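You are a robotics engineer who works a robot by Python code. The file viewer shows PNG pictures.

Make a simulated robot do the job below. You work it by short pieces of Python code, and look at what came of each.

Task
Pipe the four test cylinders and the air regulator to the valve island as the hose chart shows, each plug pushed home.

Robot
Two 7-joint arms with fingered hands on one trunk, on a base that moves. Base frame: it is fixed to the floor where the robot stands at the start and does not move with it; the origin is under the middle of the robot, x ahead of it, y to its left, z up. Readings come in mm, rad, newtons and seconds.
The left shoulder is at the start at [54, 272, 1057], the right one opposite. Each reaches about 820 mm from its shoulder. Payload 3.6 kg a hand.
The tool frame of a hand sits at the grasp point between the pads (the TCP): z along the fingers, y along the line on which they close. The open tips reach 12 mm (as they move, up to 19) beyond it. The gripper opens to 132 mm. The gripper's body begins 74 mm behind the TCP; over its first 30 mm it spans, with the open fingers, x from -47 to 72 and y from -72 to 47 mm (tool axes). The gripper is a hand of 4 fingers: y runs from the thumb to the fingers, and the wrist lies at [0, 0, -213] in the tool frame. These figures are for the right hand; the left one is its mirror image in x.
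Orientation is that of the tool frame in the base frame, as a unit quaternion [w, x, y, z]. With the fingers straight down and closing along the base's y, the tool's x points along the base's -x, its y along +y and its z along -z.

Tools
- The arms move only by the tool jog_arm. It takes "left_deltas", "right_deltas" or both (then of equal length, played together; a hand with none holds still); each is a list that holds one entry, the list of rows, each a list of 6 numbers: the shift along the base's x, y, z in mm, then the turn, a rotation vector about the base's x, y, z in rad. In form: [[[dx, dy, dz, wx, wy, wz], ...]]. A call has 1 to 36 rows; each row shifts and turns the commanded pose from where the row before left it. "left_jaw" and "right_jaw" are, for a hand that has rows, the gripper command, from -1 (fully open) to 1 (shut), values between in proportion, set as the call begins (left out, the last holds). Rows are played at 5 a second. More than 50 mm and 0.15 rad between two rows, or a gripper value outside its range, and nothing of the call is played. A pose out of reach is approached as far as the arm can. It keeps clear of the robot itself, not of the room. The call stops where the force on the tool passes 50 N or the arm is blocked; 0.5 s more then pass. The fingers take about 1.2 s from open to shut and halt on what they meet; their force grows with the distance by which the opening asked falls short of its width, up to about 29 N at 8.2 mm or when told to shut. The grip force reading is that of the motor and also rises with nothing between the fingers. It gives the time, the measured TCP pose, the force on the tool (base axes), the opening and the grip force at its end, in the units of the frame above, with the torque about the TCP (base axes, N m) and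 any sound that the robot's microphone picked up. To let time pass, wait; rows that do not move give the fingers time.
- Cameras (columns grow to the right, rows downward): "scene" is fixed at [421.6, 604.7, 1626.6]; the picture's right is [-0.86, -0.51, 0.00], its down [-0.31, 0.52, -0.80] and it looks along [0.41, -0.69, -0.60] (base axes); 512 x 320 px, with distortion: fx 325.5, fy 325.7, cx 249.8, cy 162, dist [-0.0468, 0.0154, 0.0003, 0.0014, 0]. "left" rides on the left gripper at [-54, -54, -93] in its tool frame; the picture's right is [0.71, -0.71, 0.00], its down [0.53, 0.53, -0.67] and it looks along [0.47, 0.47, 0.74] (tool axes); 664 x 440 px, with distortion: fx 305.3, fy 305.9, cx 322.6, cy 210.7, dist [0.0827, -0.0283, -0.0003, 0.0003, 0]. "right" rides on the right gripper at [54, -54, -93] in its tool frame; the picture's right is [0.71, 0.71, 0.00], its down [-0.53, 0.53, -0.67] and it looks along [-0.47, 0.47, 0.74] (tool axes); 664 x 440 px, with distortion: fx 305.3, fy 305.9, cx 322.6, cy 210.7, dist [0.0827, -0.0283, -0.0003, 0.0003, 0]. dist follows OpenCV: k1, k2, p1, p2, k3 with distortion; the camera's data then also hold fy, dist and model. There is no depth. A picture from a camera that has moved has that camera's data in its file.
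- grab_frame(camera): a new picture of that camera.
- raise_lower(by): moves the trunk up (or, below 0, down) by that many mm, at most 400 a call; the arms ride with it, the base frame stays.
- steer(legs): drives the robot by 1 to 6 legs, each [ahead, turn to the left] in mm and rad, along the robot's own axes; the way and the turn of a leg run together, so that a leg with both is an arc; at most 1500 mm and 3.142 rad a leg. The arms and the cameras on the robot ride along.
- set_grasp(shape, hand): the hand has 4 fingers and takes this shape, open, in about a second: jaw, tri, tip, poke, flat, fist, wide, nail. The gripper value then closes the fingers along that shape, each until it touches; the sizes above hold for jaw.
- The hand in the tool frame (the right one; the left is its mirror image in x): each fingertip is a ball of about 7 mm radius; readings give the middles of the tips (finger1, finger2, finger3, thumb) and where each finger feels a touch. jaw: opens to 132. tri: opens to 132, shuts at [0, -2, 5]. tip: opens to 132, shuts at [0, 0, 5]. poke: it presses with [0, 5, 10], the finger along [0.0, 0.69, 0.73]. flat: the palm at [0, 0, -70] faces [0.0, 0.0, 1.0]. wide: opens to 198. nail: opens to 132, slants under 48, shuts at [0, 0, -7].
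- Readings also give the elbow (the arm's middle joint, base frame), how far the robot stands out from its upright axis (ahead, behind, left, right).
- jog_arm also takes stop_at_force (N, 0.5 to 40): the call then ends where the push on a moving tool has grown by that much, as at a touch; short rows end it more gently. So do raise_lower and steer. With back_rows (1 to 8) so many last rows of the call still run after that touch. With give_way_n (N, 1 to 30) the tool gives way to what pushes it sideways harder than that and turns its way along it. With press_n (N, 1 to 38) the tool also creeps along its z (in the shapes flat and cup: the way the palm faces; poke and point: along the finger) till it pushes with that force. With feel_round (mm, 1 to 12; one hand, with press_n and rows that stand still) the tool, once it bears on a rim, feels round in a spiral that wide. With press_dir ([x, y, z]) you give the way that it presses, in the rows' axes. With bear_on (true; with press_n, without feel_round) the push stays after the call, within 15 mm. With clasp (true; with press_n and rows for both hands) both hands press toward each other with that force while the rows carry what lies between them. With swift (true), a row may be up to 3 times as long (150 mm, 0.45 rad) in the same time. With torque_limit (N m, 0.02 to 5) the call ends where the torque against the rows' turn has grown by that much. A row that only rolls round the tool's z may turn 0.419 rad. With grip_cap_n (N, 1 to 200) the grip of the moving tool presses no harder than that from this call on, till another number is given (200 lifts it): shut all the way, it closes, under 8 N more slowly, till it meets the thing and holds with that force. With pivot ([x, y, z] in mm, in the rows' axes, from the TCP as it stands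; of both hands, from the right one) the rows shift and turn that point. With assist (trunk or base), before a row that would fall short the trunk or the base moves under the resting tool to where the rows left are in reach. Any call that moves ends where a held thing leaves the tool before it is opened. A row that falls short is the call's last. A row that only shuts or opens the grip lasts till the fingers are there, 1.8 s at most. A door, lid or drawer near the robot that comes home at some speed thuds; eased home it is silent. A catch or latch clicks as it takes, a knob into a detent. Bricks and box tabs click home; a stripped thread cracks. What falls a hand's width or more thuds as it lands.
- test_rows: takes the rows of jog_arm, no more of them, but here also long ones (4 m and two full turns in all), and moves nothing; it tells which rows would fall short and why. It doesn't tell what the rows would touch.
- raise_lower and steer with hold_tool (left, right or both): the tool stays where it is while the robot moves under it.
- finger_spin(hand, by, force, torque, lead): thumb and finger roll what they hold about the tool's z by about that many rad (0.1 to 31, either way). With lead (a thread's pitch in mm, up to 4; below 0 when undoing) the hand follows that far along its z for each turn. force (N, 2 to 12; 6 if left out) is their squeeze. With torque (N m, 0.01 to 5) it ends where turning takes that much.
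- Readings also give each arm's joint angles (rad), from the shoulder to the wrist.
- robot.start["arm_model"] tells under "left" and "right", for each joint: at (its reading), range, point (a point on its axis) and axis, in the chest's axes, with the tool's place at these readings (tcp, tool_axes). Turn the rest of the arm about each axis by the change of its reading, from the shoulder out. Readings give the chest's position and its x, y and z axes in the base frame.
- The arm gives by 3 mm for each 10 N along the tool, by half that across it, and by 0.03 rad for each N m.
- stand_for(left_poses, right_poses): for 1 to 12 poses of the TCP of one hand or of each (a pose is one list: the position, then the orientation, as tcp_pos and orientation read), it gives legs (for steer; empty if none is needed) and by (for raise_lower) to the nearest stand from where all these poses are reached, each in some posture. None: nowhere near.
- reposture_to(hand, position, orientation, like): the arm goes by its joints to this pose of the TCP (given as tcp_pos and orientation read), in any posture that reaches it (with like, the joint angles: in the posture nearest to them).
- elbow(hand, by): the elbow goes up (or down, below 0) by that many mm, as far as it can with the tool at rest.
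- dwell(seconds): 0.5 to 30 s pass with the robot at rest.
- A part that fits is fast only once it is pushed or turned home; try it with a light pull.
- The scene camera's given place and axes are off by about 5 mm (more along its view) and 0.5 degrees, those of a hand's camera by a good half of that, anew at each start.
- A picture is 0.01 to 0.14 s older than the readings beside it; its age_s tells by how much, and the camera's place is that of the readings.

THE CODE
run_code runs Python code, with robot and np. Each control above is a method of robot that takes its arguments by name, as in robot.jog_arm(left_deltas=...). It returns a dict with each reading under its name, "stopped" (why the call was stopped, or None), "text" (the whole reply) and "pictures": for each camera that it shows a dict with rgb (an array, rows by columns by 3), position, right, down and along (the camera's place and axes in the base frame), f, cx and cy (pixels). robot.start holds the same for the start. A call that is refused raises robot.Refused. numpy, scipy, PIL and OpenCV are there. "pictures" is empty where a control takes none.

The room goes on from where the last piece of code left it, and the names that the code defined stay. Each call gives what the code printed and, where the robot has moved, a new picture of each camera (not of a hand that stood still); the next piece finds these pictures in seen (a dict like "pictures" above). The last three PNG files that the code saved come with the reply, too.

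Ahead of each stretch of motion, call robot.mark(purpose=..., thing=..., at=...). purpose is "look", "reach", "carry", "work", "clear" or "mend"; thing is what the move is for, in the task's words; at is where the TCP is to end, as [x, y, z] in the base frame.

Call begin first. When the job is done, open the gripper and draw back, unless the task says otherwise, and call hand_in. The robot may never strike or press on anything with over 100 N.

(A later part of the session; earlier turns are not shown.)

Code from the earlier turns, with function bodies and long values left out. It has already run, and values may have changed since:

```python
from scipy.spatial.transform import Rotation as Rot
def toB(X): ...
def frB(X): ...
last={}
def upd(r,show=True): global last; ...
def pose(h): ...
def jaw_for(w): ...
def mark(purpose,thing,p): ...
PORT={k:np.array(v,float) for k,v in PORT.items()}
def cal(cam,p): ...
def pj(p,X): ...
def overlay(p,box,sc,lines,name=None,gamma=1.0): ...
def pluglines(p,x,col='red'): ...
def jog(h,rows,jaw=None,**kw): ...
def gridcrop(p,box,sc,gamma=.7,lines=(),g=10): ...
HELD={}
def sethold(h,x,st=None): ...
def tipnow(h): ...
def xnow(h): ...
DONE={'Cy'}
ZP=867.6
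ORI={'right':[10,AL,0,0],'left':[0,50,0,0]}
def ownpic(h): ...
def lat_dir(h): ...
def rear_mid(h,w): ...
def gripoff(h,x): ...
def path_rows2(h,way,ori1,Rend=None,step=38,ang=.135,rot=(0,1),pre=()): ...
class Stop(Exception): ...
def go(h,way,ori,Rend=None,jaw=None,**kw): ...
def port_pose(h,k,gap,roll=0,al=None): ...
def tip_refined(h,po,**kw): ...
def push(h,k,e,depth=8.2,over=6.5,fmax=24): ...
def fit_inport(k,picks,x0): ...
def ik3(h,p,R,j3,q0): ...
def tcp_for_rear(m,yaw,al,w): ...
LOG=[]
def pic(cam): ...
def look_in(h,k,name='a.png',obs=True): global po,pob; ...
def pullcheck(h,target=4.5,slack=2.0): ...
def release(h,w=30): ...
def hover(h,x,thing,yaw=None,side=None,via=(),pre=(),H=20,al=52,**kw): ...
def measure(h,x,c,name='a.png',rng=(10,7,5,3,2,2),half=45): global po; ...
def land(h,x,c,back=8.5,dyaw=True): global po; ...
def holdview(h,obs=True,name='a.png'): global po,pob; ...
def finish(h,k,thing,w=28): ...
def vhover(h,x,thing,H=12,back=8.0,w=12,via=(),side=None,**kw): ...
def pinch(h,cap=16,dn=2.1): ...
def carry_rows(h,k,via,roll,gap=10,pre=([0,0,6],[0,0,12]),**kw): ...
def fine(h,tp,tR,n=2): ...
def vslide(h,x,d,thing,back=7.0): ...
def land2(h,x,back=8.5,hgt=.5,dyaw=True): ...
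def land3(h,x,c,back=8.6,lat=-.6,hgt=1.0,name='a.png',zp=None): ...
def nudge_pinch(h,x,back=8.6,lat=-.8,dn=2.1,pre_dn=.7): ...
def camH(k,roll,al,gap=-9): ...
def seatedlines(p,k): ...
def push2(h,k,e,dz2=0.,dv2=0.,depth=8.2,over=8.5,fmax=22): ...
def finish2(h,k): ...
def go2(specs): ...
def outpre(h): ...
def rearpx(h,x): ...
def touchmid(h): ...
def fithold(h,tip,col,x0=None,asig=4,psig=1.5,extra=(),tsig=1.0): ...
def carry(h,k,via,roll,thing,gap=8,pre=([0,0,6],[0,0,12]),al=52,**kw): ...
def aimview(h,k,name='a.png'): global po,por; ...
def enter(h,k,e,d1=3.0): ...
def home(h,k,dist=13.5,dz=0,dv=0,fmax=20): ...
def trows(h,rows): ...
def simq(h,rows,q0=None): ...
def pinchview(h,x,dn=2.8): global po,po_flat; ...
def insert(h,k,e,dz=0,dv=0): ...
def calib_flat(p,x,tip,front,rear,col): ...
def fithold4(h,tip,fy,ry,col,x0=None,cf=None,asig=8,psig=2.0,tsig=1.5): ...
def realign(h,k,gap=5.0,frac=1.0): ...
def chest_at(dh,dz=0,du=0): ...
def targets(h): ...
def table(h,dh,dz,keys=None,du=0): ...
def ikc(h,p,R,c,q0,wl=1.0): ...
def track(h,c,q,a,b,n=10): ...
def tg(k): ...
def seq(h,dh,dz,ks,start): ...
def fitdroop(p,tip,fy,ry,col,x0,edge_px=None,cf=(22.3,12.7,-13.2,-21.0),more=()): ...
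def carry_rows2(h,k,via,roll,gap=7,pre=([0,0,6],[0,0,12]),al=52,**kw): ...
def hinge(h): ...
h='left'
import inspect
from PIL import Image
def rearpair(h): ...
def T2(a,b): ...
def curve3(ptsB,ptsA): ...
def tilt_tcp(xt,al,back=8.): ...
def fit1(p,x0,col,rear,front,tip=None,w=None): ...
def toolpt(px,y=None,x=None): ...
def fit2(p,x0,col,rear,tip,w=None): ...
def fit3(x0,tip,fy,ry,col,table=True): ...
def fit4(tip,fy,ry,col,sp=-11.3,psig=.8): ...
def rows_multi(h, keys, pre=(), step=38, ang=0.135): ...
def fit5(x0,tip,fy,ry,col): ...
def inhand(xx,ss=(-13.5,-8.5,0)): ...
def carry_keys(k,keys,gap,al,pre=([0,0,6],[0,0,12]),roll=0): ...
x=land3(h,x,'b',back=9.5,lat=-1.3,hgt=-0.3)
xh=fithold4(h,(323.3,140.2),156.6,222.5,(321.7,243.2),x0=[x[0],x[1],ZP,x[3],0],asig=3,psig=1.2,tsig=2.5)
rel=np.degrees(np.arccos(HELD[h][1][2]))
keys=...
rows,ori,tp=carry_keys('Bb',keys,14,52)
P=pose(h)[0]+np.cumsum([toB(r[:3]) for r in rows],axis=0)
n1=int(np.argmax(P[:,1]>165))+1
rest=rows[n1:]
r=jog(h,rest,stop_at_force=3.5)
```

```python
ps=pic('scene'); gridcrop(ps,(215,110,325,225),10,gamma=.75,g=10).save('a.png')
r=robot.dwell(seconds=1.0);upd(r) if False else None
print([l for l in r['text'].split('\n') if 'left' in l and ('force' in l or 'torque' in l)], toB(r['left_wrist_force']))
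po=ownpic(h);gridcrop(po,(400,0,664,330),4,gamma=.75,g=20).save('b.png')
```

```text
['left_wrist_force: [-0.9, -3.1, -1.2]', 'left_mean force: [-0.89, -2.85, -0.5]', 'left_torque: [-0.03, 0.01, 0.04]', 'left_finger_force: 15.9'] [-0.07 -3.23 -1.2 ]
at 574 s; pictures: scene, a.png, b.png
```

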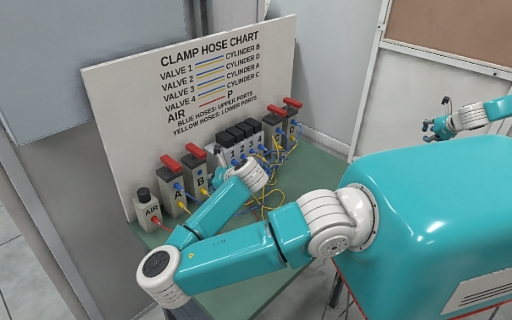

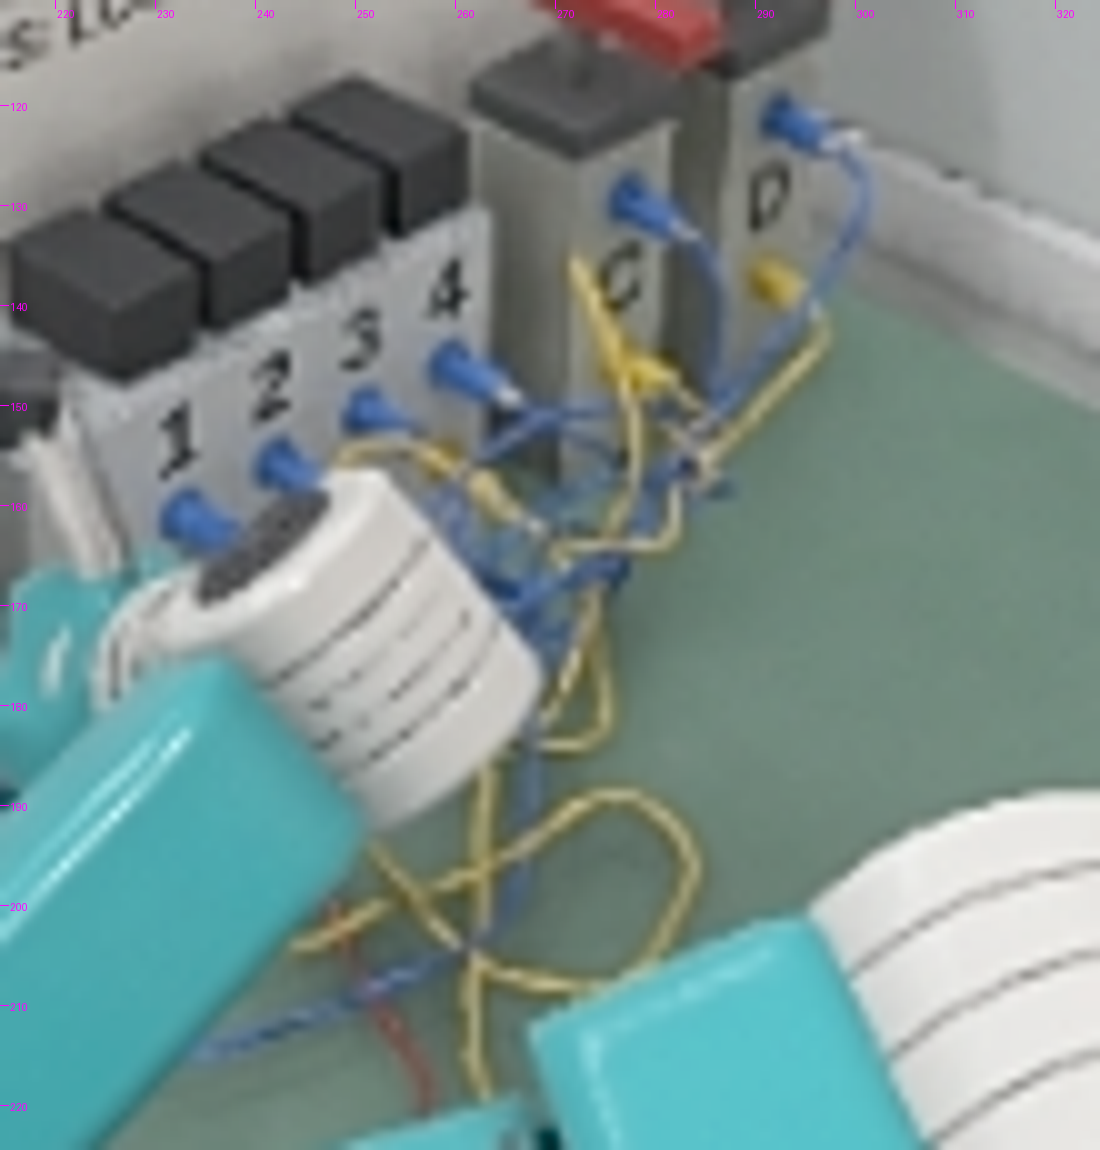

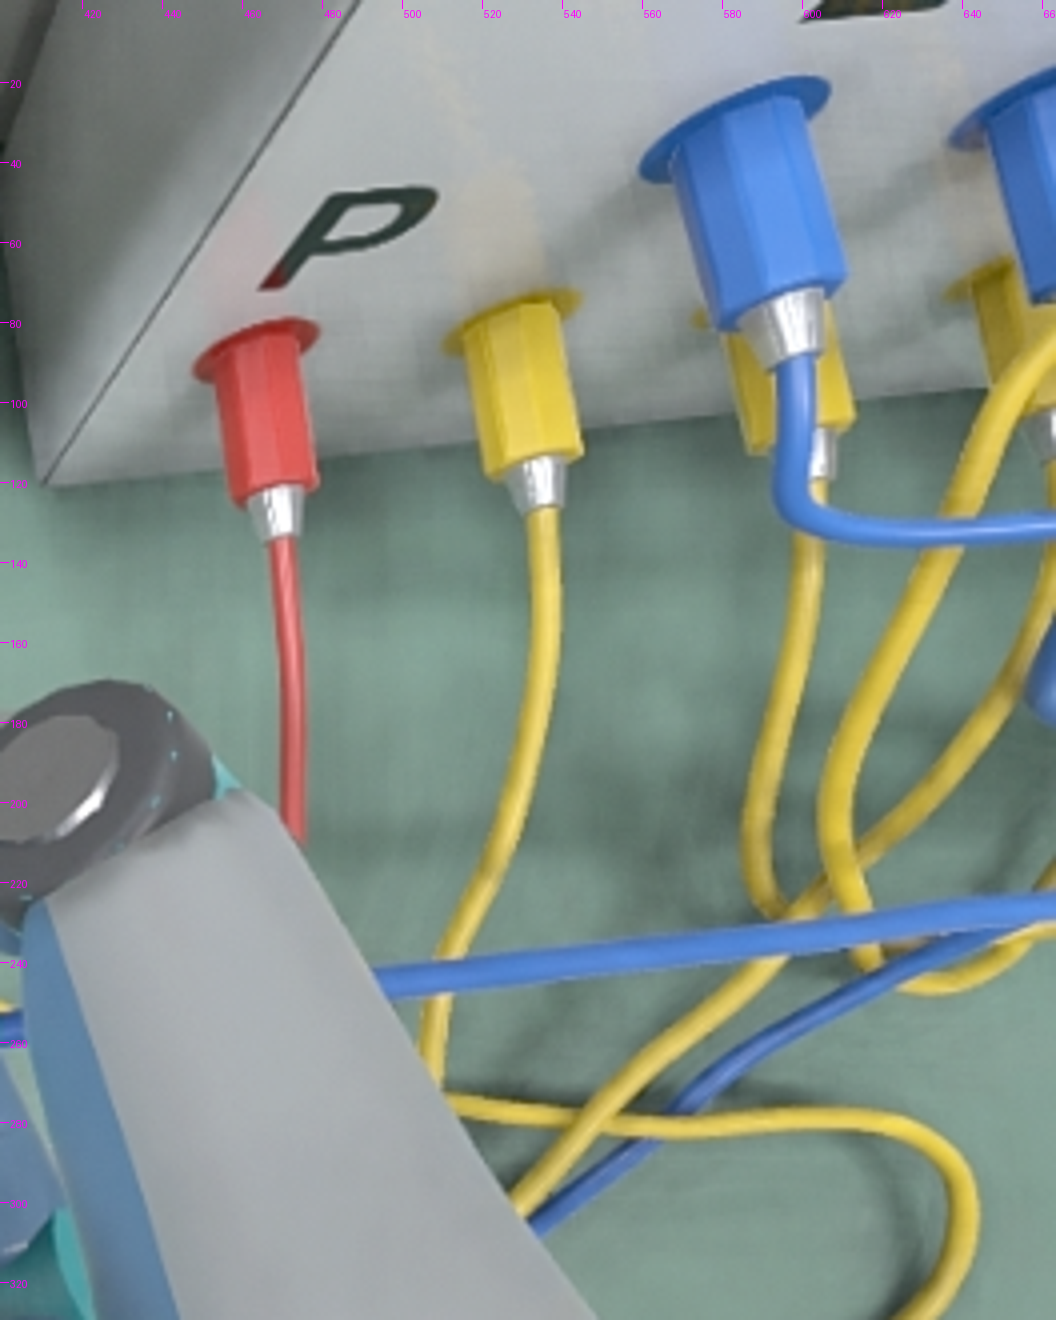

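```python
x_=xnow(h);c=pj(po,frB(x_[:3])).astype(int)
tp,tR=port_pose(h,'Bb',14,roll=0,al=52);p_,R_=pose(h);w=Rot.from_matrix(tR@R_.T).as_rotvec();d=tp-p_;print(d,np.degrees(w))
mark('carry','blue hose plug to cylinder B upper port',tp)
r=jog(h,[np.r_[frB(d*a),frB(w*a)] for a in (.15,.25,.25,.22,.13)]+[np.zeros(6)]*3);print([l for l in r['text'].split('\n') if 'left_mean' in l]);aimview(h,'Bb')
```

```text
[ 48.24 -12.05  -5.97] [ 0.18 -0.82  6.47]
t 575.8 stopped None
left tcp [891.91 242.6  998.5 ] F [ 0.31 -1.16 -0.8 ] w 8.1 ff 16.7 q [ 0.26  1.1  -0.27  2.32 -2.81  1.63  0.47]
   left_touch: [-, [3.0, 12.5, 4.0], [12.5, 3.7, 3.8], -]
['left_mean force: [-0.54, -0.98, -0.25]']
refined by ['Bb'] [ 0.03 -0.08 -0.02] [-0.85 -0.2  -0.06]
cam shift [0.19 0.85 0.09]
expected tip px [323.39 140.02] collar px [321.75 243.77] [[-5.3, 0.4, 5.0], [0.0, 15.4, 3.9], [14.6, 0.1, 3.8], [-0.5, -5.3, 4.8]]
at 576 s; pictures: scene, left, a.png
```

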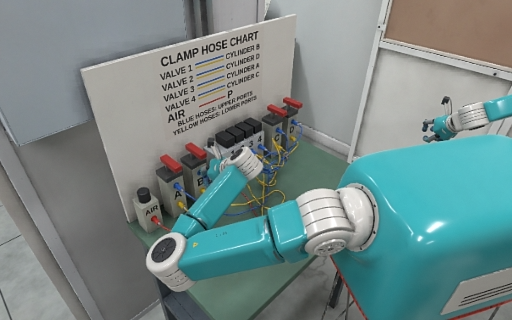

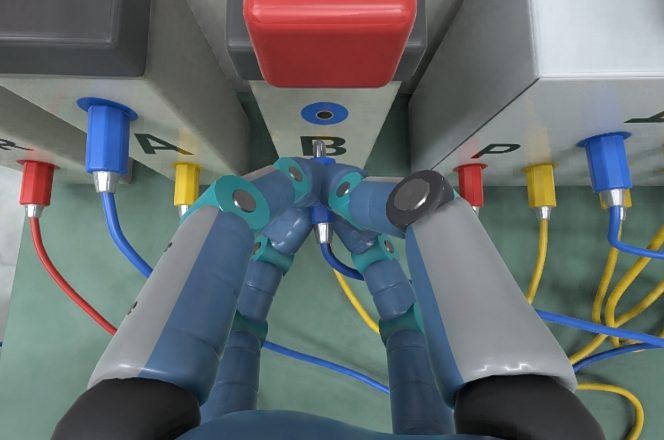

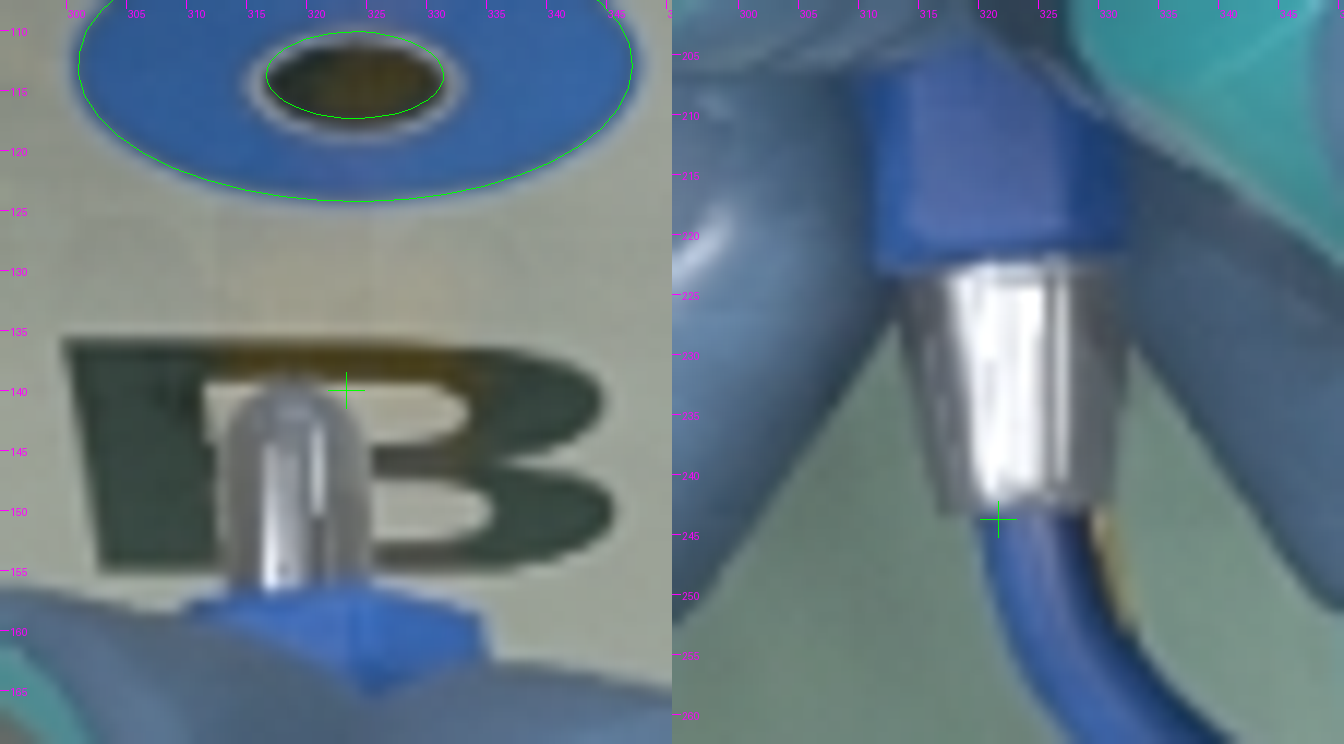

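```python
xh=fithold4(h,(318.8,138.7),156.3,222.3,(324.4,242.9),asig=6,psig=1.0); sethold(h,xh)
print(tipnow(h)); e=PORT['Bb']-tip_refined(h,po); print(e,hinge(h))
```

```text
from [898.75 243.32 986.26  -0.66  -0.25] fit [898.99 243.73 986.32   3.27   1.85] res [ 0.06  0.03  0.03  0.56 -0.3  -0.16  0.89] touch rel [-10.97  -0.27   1.33]
tip change [0.2  1.93 0.88]
held tip [-8.12 -4.85 30.08] axis [-0.49 -0.42  0.76]
(array([921.19, 245.  , 987.04]), array([1.  , 0.06, 0.03]))
refined by ['Bb'] [ 0.03 -0.08 -0.02] [-0.85 -0.2  -0.06]
[12.05 -2.18 -1.34] {'dz': 0.7112788737990006, 'dv': 0.8538658654544969}
at 576 s; pictures: none, as the robot has not moved
```

```python
r=enter(h,'Bb',e,d1=2.6);f=toB(last[h+'_wrist_force'])[0]
if f>-4.2 and (not r['stopped'] or 'left the tool' in r['stopped']) and touchmid(h) is not None:
    r=home(h,'Bb',dist=14,**hinge(h))
    if 'snap' in r['text']: finish2(h,'Bb')
    else: aimview(h,'Bb')
else: aimview(h,'Bb')
print(len(DONE))
```

```text
t 577.3 stopped None
left tcp [906.39 241.07 996.7 ] F [-2.69 -0.4   0.  ] w 8.1 ff 15.4 q [ 0.29  1.1  -0.28  2.26 -2.8   1.6   0.45]
   left_touch: [-, [2.7, 12.6, 3.8], [12.2, 3.2, 4.9], -]
tip-port [ 2.19 -0.28 -0.53]
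t 578.9 stopped None
left tcp [914.96 241.9  997.6 ] F [-11.38  -1.58   0.7 ] w 8.2 ff 16.3 q [ 0.31  1.1  -0.28  2.23 -2.79  1.59  0.43]
   left_touch: [-, [3.2, 12.9, 4.5], [12.4, 2.4, 4.5], -]
   heard: snap
tip-port [10.68  0.65  0.17] [[-5.3, 0.4, 5.0], [0.0, 15.4, 3.9], [14.6, 0.1, 3.8], [-0.5, -5.3, 4.8]]
t 579.9 stopped None
left tcp [913.19 242.36 996.1 ] F [ 2.44 -2.56  0.  ] w 8.1 ff 15.5 q [ 0.3   1.1  -0.28  2.24 -2.8   1.59  0.44]
   left_touch: [-, [2.6, 12.1, 5.2], [12.2, 2.9, 5.1], -]
PULL 2.439950993625818 moved [-1.78  0.46 -1.5 ]
18
at 580 s; pictures: scene, left
```

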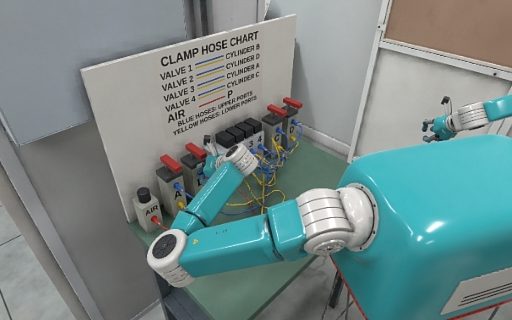

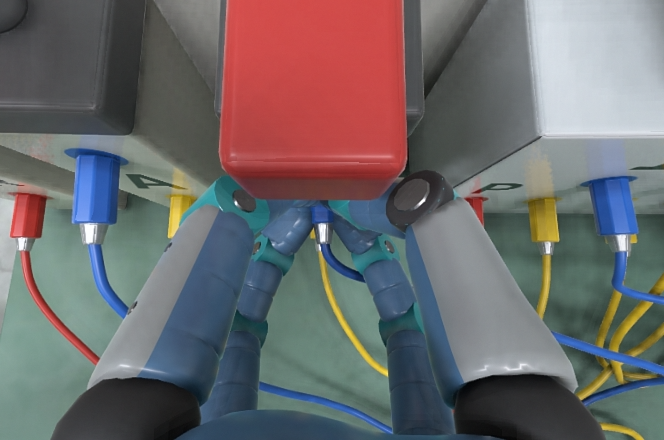

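```python
pre=[np.zeros(3),np.array([-3,0,2.]),np.array([-8,0,6.]),np.array([-15,0,12.])]
keys=[([850,205,1030],[-6,53,0,90]),([815,110,1035],[-10,58,0,90]),([775,30,1035],[-10,64,0,90])]
rows=rows_multi(h,keys,pre);t_=trows(h,rows);print(len(rows),t_);assert 'every row' in t_
P=pose(h)[0]+np.cumsum([toB(r[:3]) for r in rows],axis=0);n1=int(np.argmax(P[:,0]<852))+1;print(n1,P[n1-1])
mark('clear','blue hose plug in cylinder B',np.array(keys[-1][0],float))
r=jog(h,rows[:n1],jaw=jaw_for(30));assert not r['stopped']
r=jog(h,rows[n1:],jaw=-1);ORI[h]=list(keys[-1][1])
po=ownpic(h);Image.fromarray(po['rgb']).resize((1494,990),Image.LANCZOS).save('a.png')
ps=pic('scene');gridcrop(ps,(130,90,330,255),7,gamma=.8,g=20).save('b.png')
```

```text
12 every row is in reach
6 [ 846.47  198.71 1030.68]
t 582.2 stopped None
left tcp [ 845.84  197.95 1031.1 ] F [-0.72 -0.4   0.4 ] w 28.9 ff 0.0 q [ 0.45  1.15 -0.43  2.49 -2.74  1.76  0.58]
t 583.9 stopped None
left tcp [ 775.36   29.98 1036.  ] F [ 0.05 -0.19  0.2 ] w 131.3 ff 0.1 q [ 1.44  0.79 -1.54  2.34 -2.7   2.01  1.31]
at 584 s; pictures: scene, left, a.png, b.png
```

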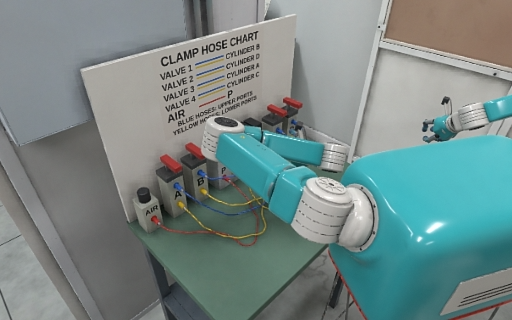

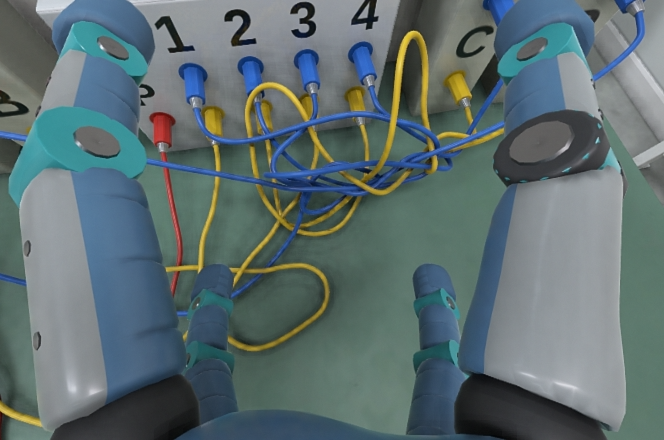

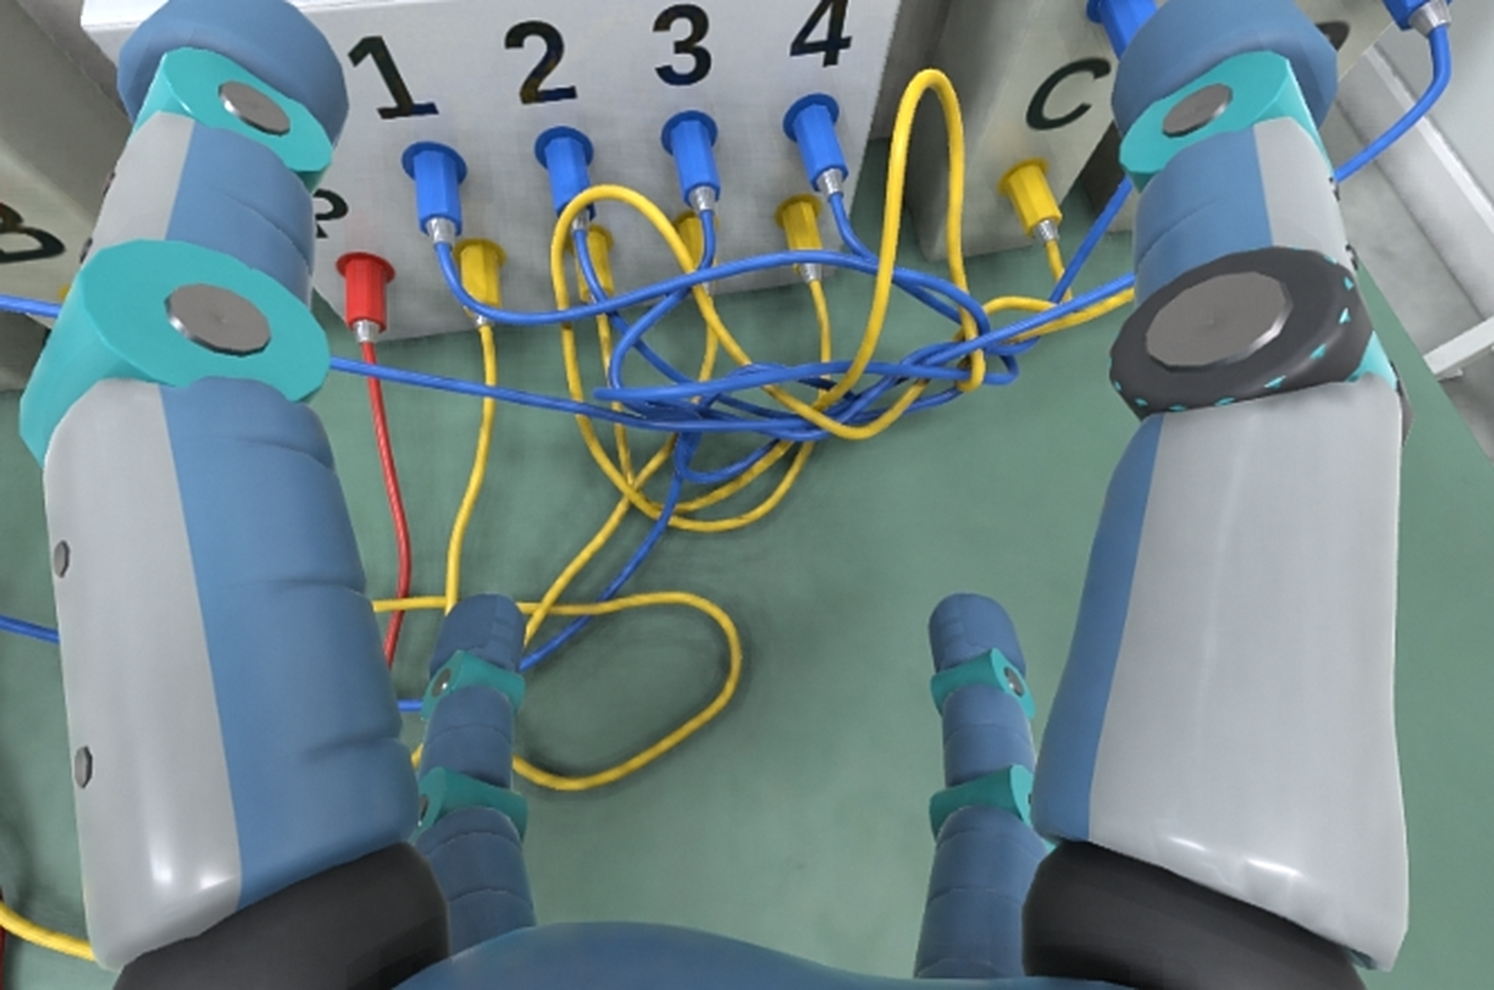

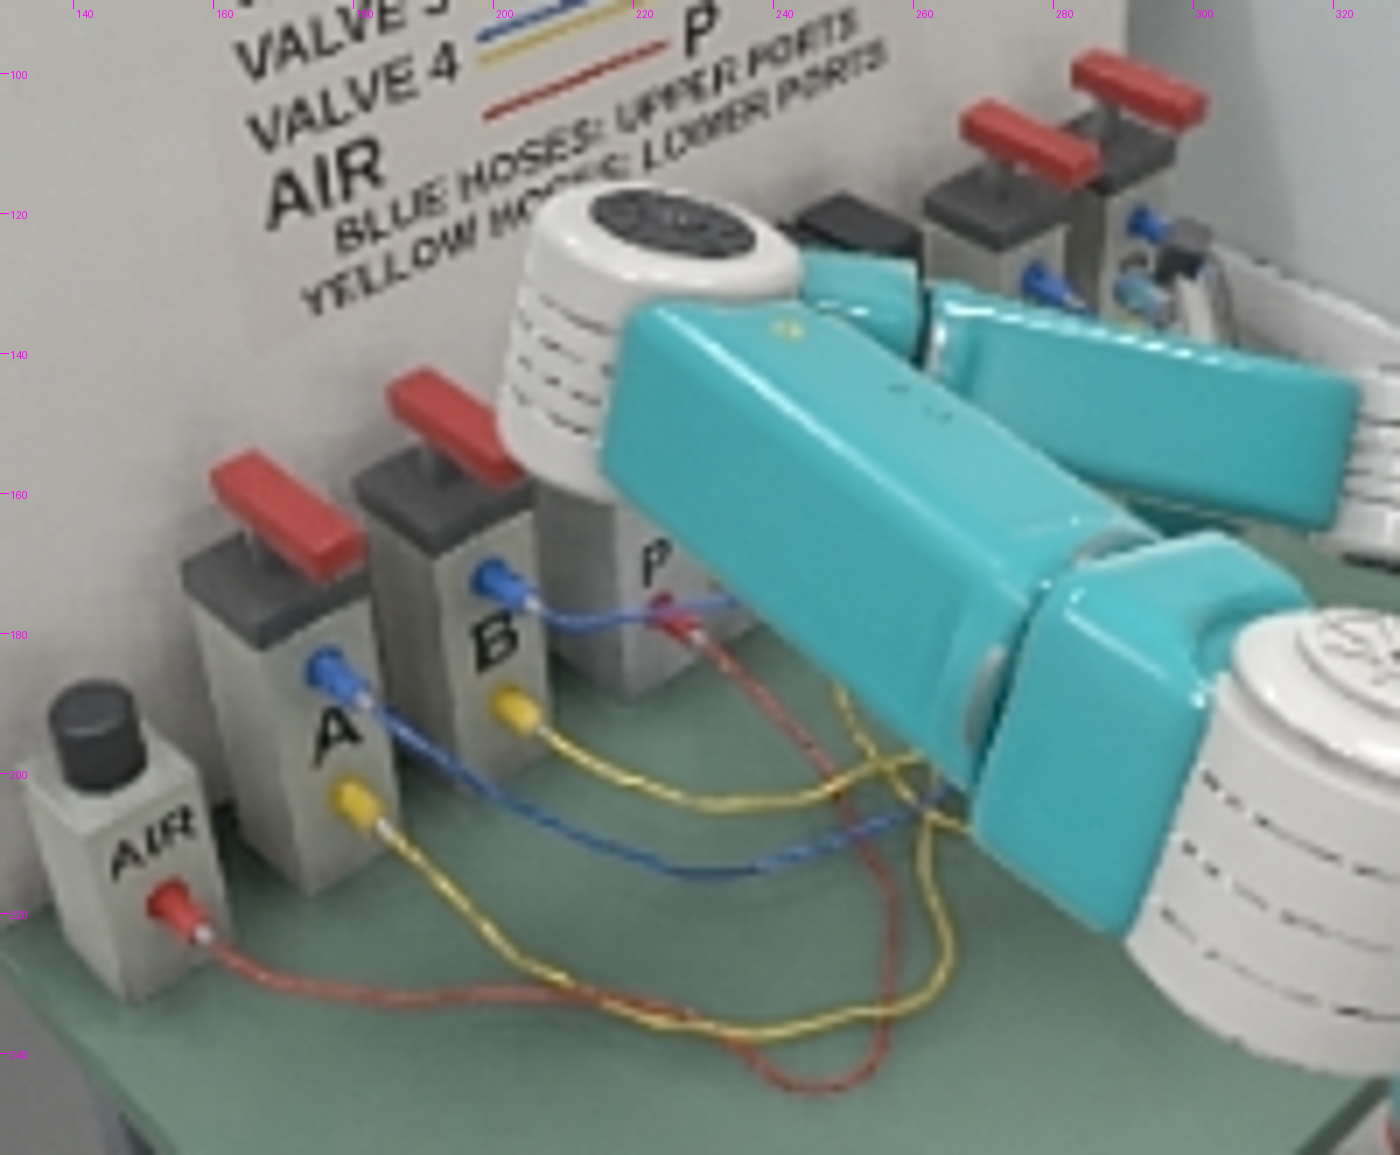

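```python
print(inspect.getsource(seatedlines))
ims=[]
def seat(k):return np.r_[PORT[k]-[12.9,0,0],0,0]
for k in ['P','1b','1y','2b','2y','3b','3y','4b','4y','Cy','Cb','Db']:
    c=pj(po,frB(seat(k)[:3]));box=(int(c[0])-30,int(c[1])-30,int(c[0])+30,int(c[1])+30)
    ims.append(overlay(po,box,6,pluglines(po,seat(k),col='magenta')[::2],gamma=.8).resize((300,300)))
im=Image.new('RGB',(1200,900))
for i,a in enumerate(ims):im.paste(a,(300*(i%4),300*(i//4)))
im.save('a.png')
ps_old=cal('scene',[l for l in LOG if l[0]=='scene'][-2][1]) if False else None
ims=[]
sc=[l[1] for l in LOG if l[0]=='scene']
for k,p in [(k,sc[-1]) for k in ['AIR','Ab','Ay','Bb','By']]+[(k,sc[-2]) for k in ['Cb','Db','Dy']]:
    p=cal('scene',p);c=pj(p,frB(seat(k)[:3]));box=(int(c[0])-12,int(c[1])-12,int(c[0])+13,int(c[1])+13)
    ims.append(overlay(p,box,12,pluglines(p,seat(k),col='magenta')[::2],gamma=.8).resize((300,300)))
im=Image.new('RGB',(1200,600))
for i,a in enumerate(ims):im.paste(a,(300*(i%4),300*(i//4)))
im.save('b.png')
print(last['left_touch'],last.get('right_touch'),last['left_grip_width'],last['right_grip_width'])
```

```text
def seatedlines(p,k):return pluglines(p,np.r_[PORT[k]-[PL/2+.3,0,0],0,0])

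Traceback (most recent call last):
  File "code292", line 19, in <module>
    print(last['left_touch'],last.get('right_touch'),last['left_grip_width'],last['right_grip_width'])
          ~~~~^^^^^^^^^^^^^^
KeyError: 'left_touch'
at 584 s; pictures: a.png, b.png
```

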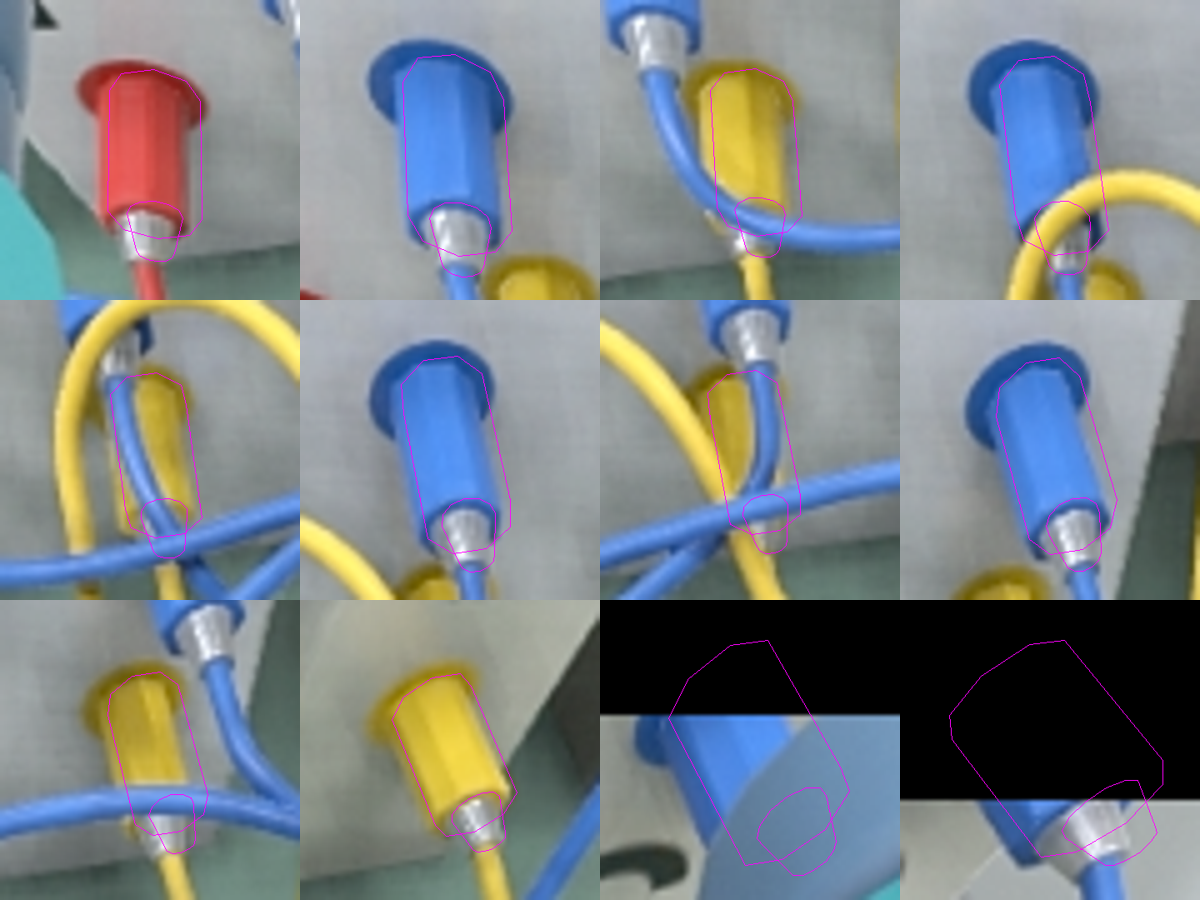

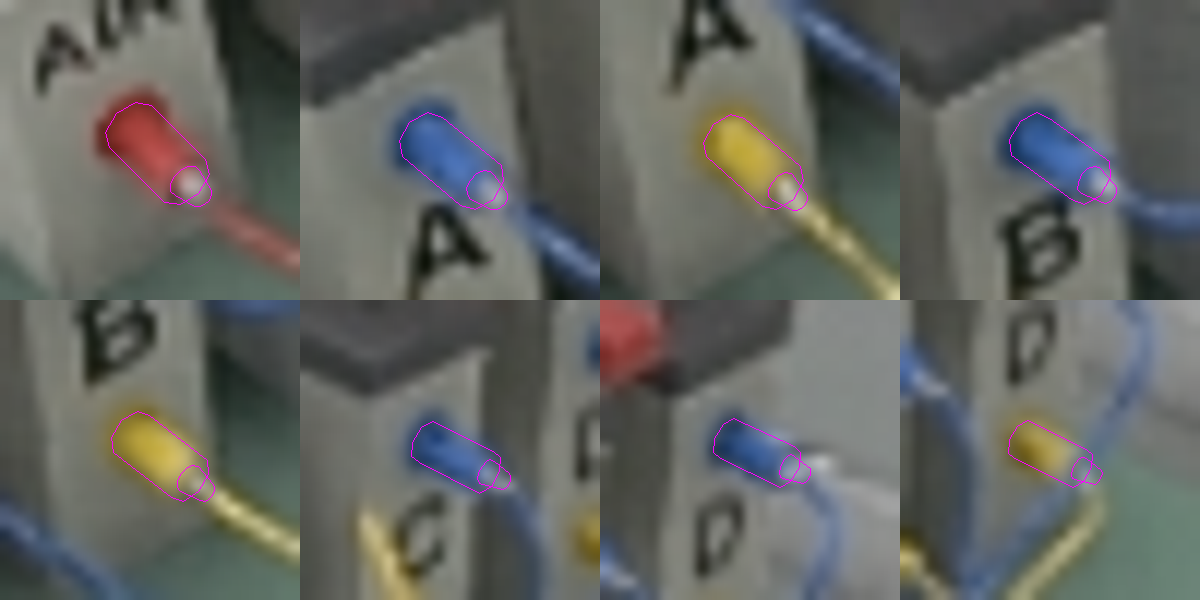

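Request:
hand_in()

```text
Handed in.
```

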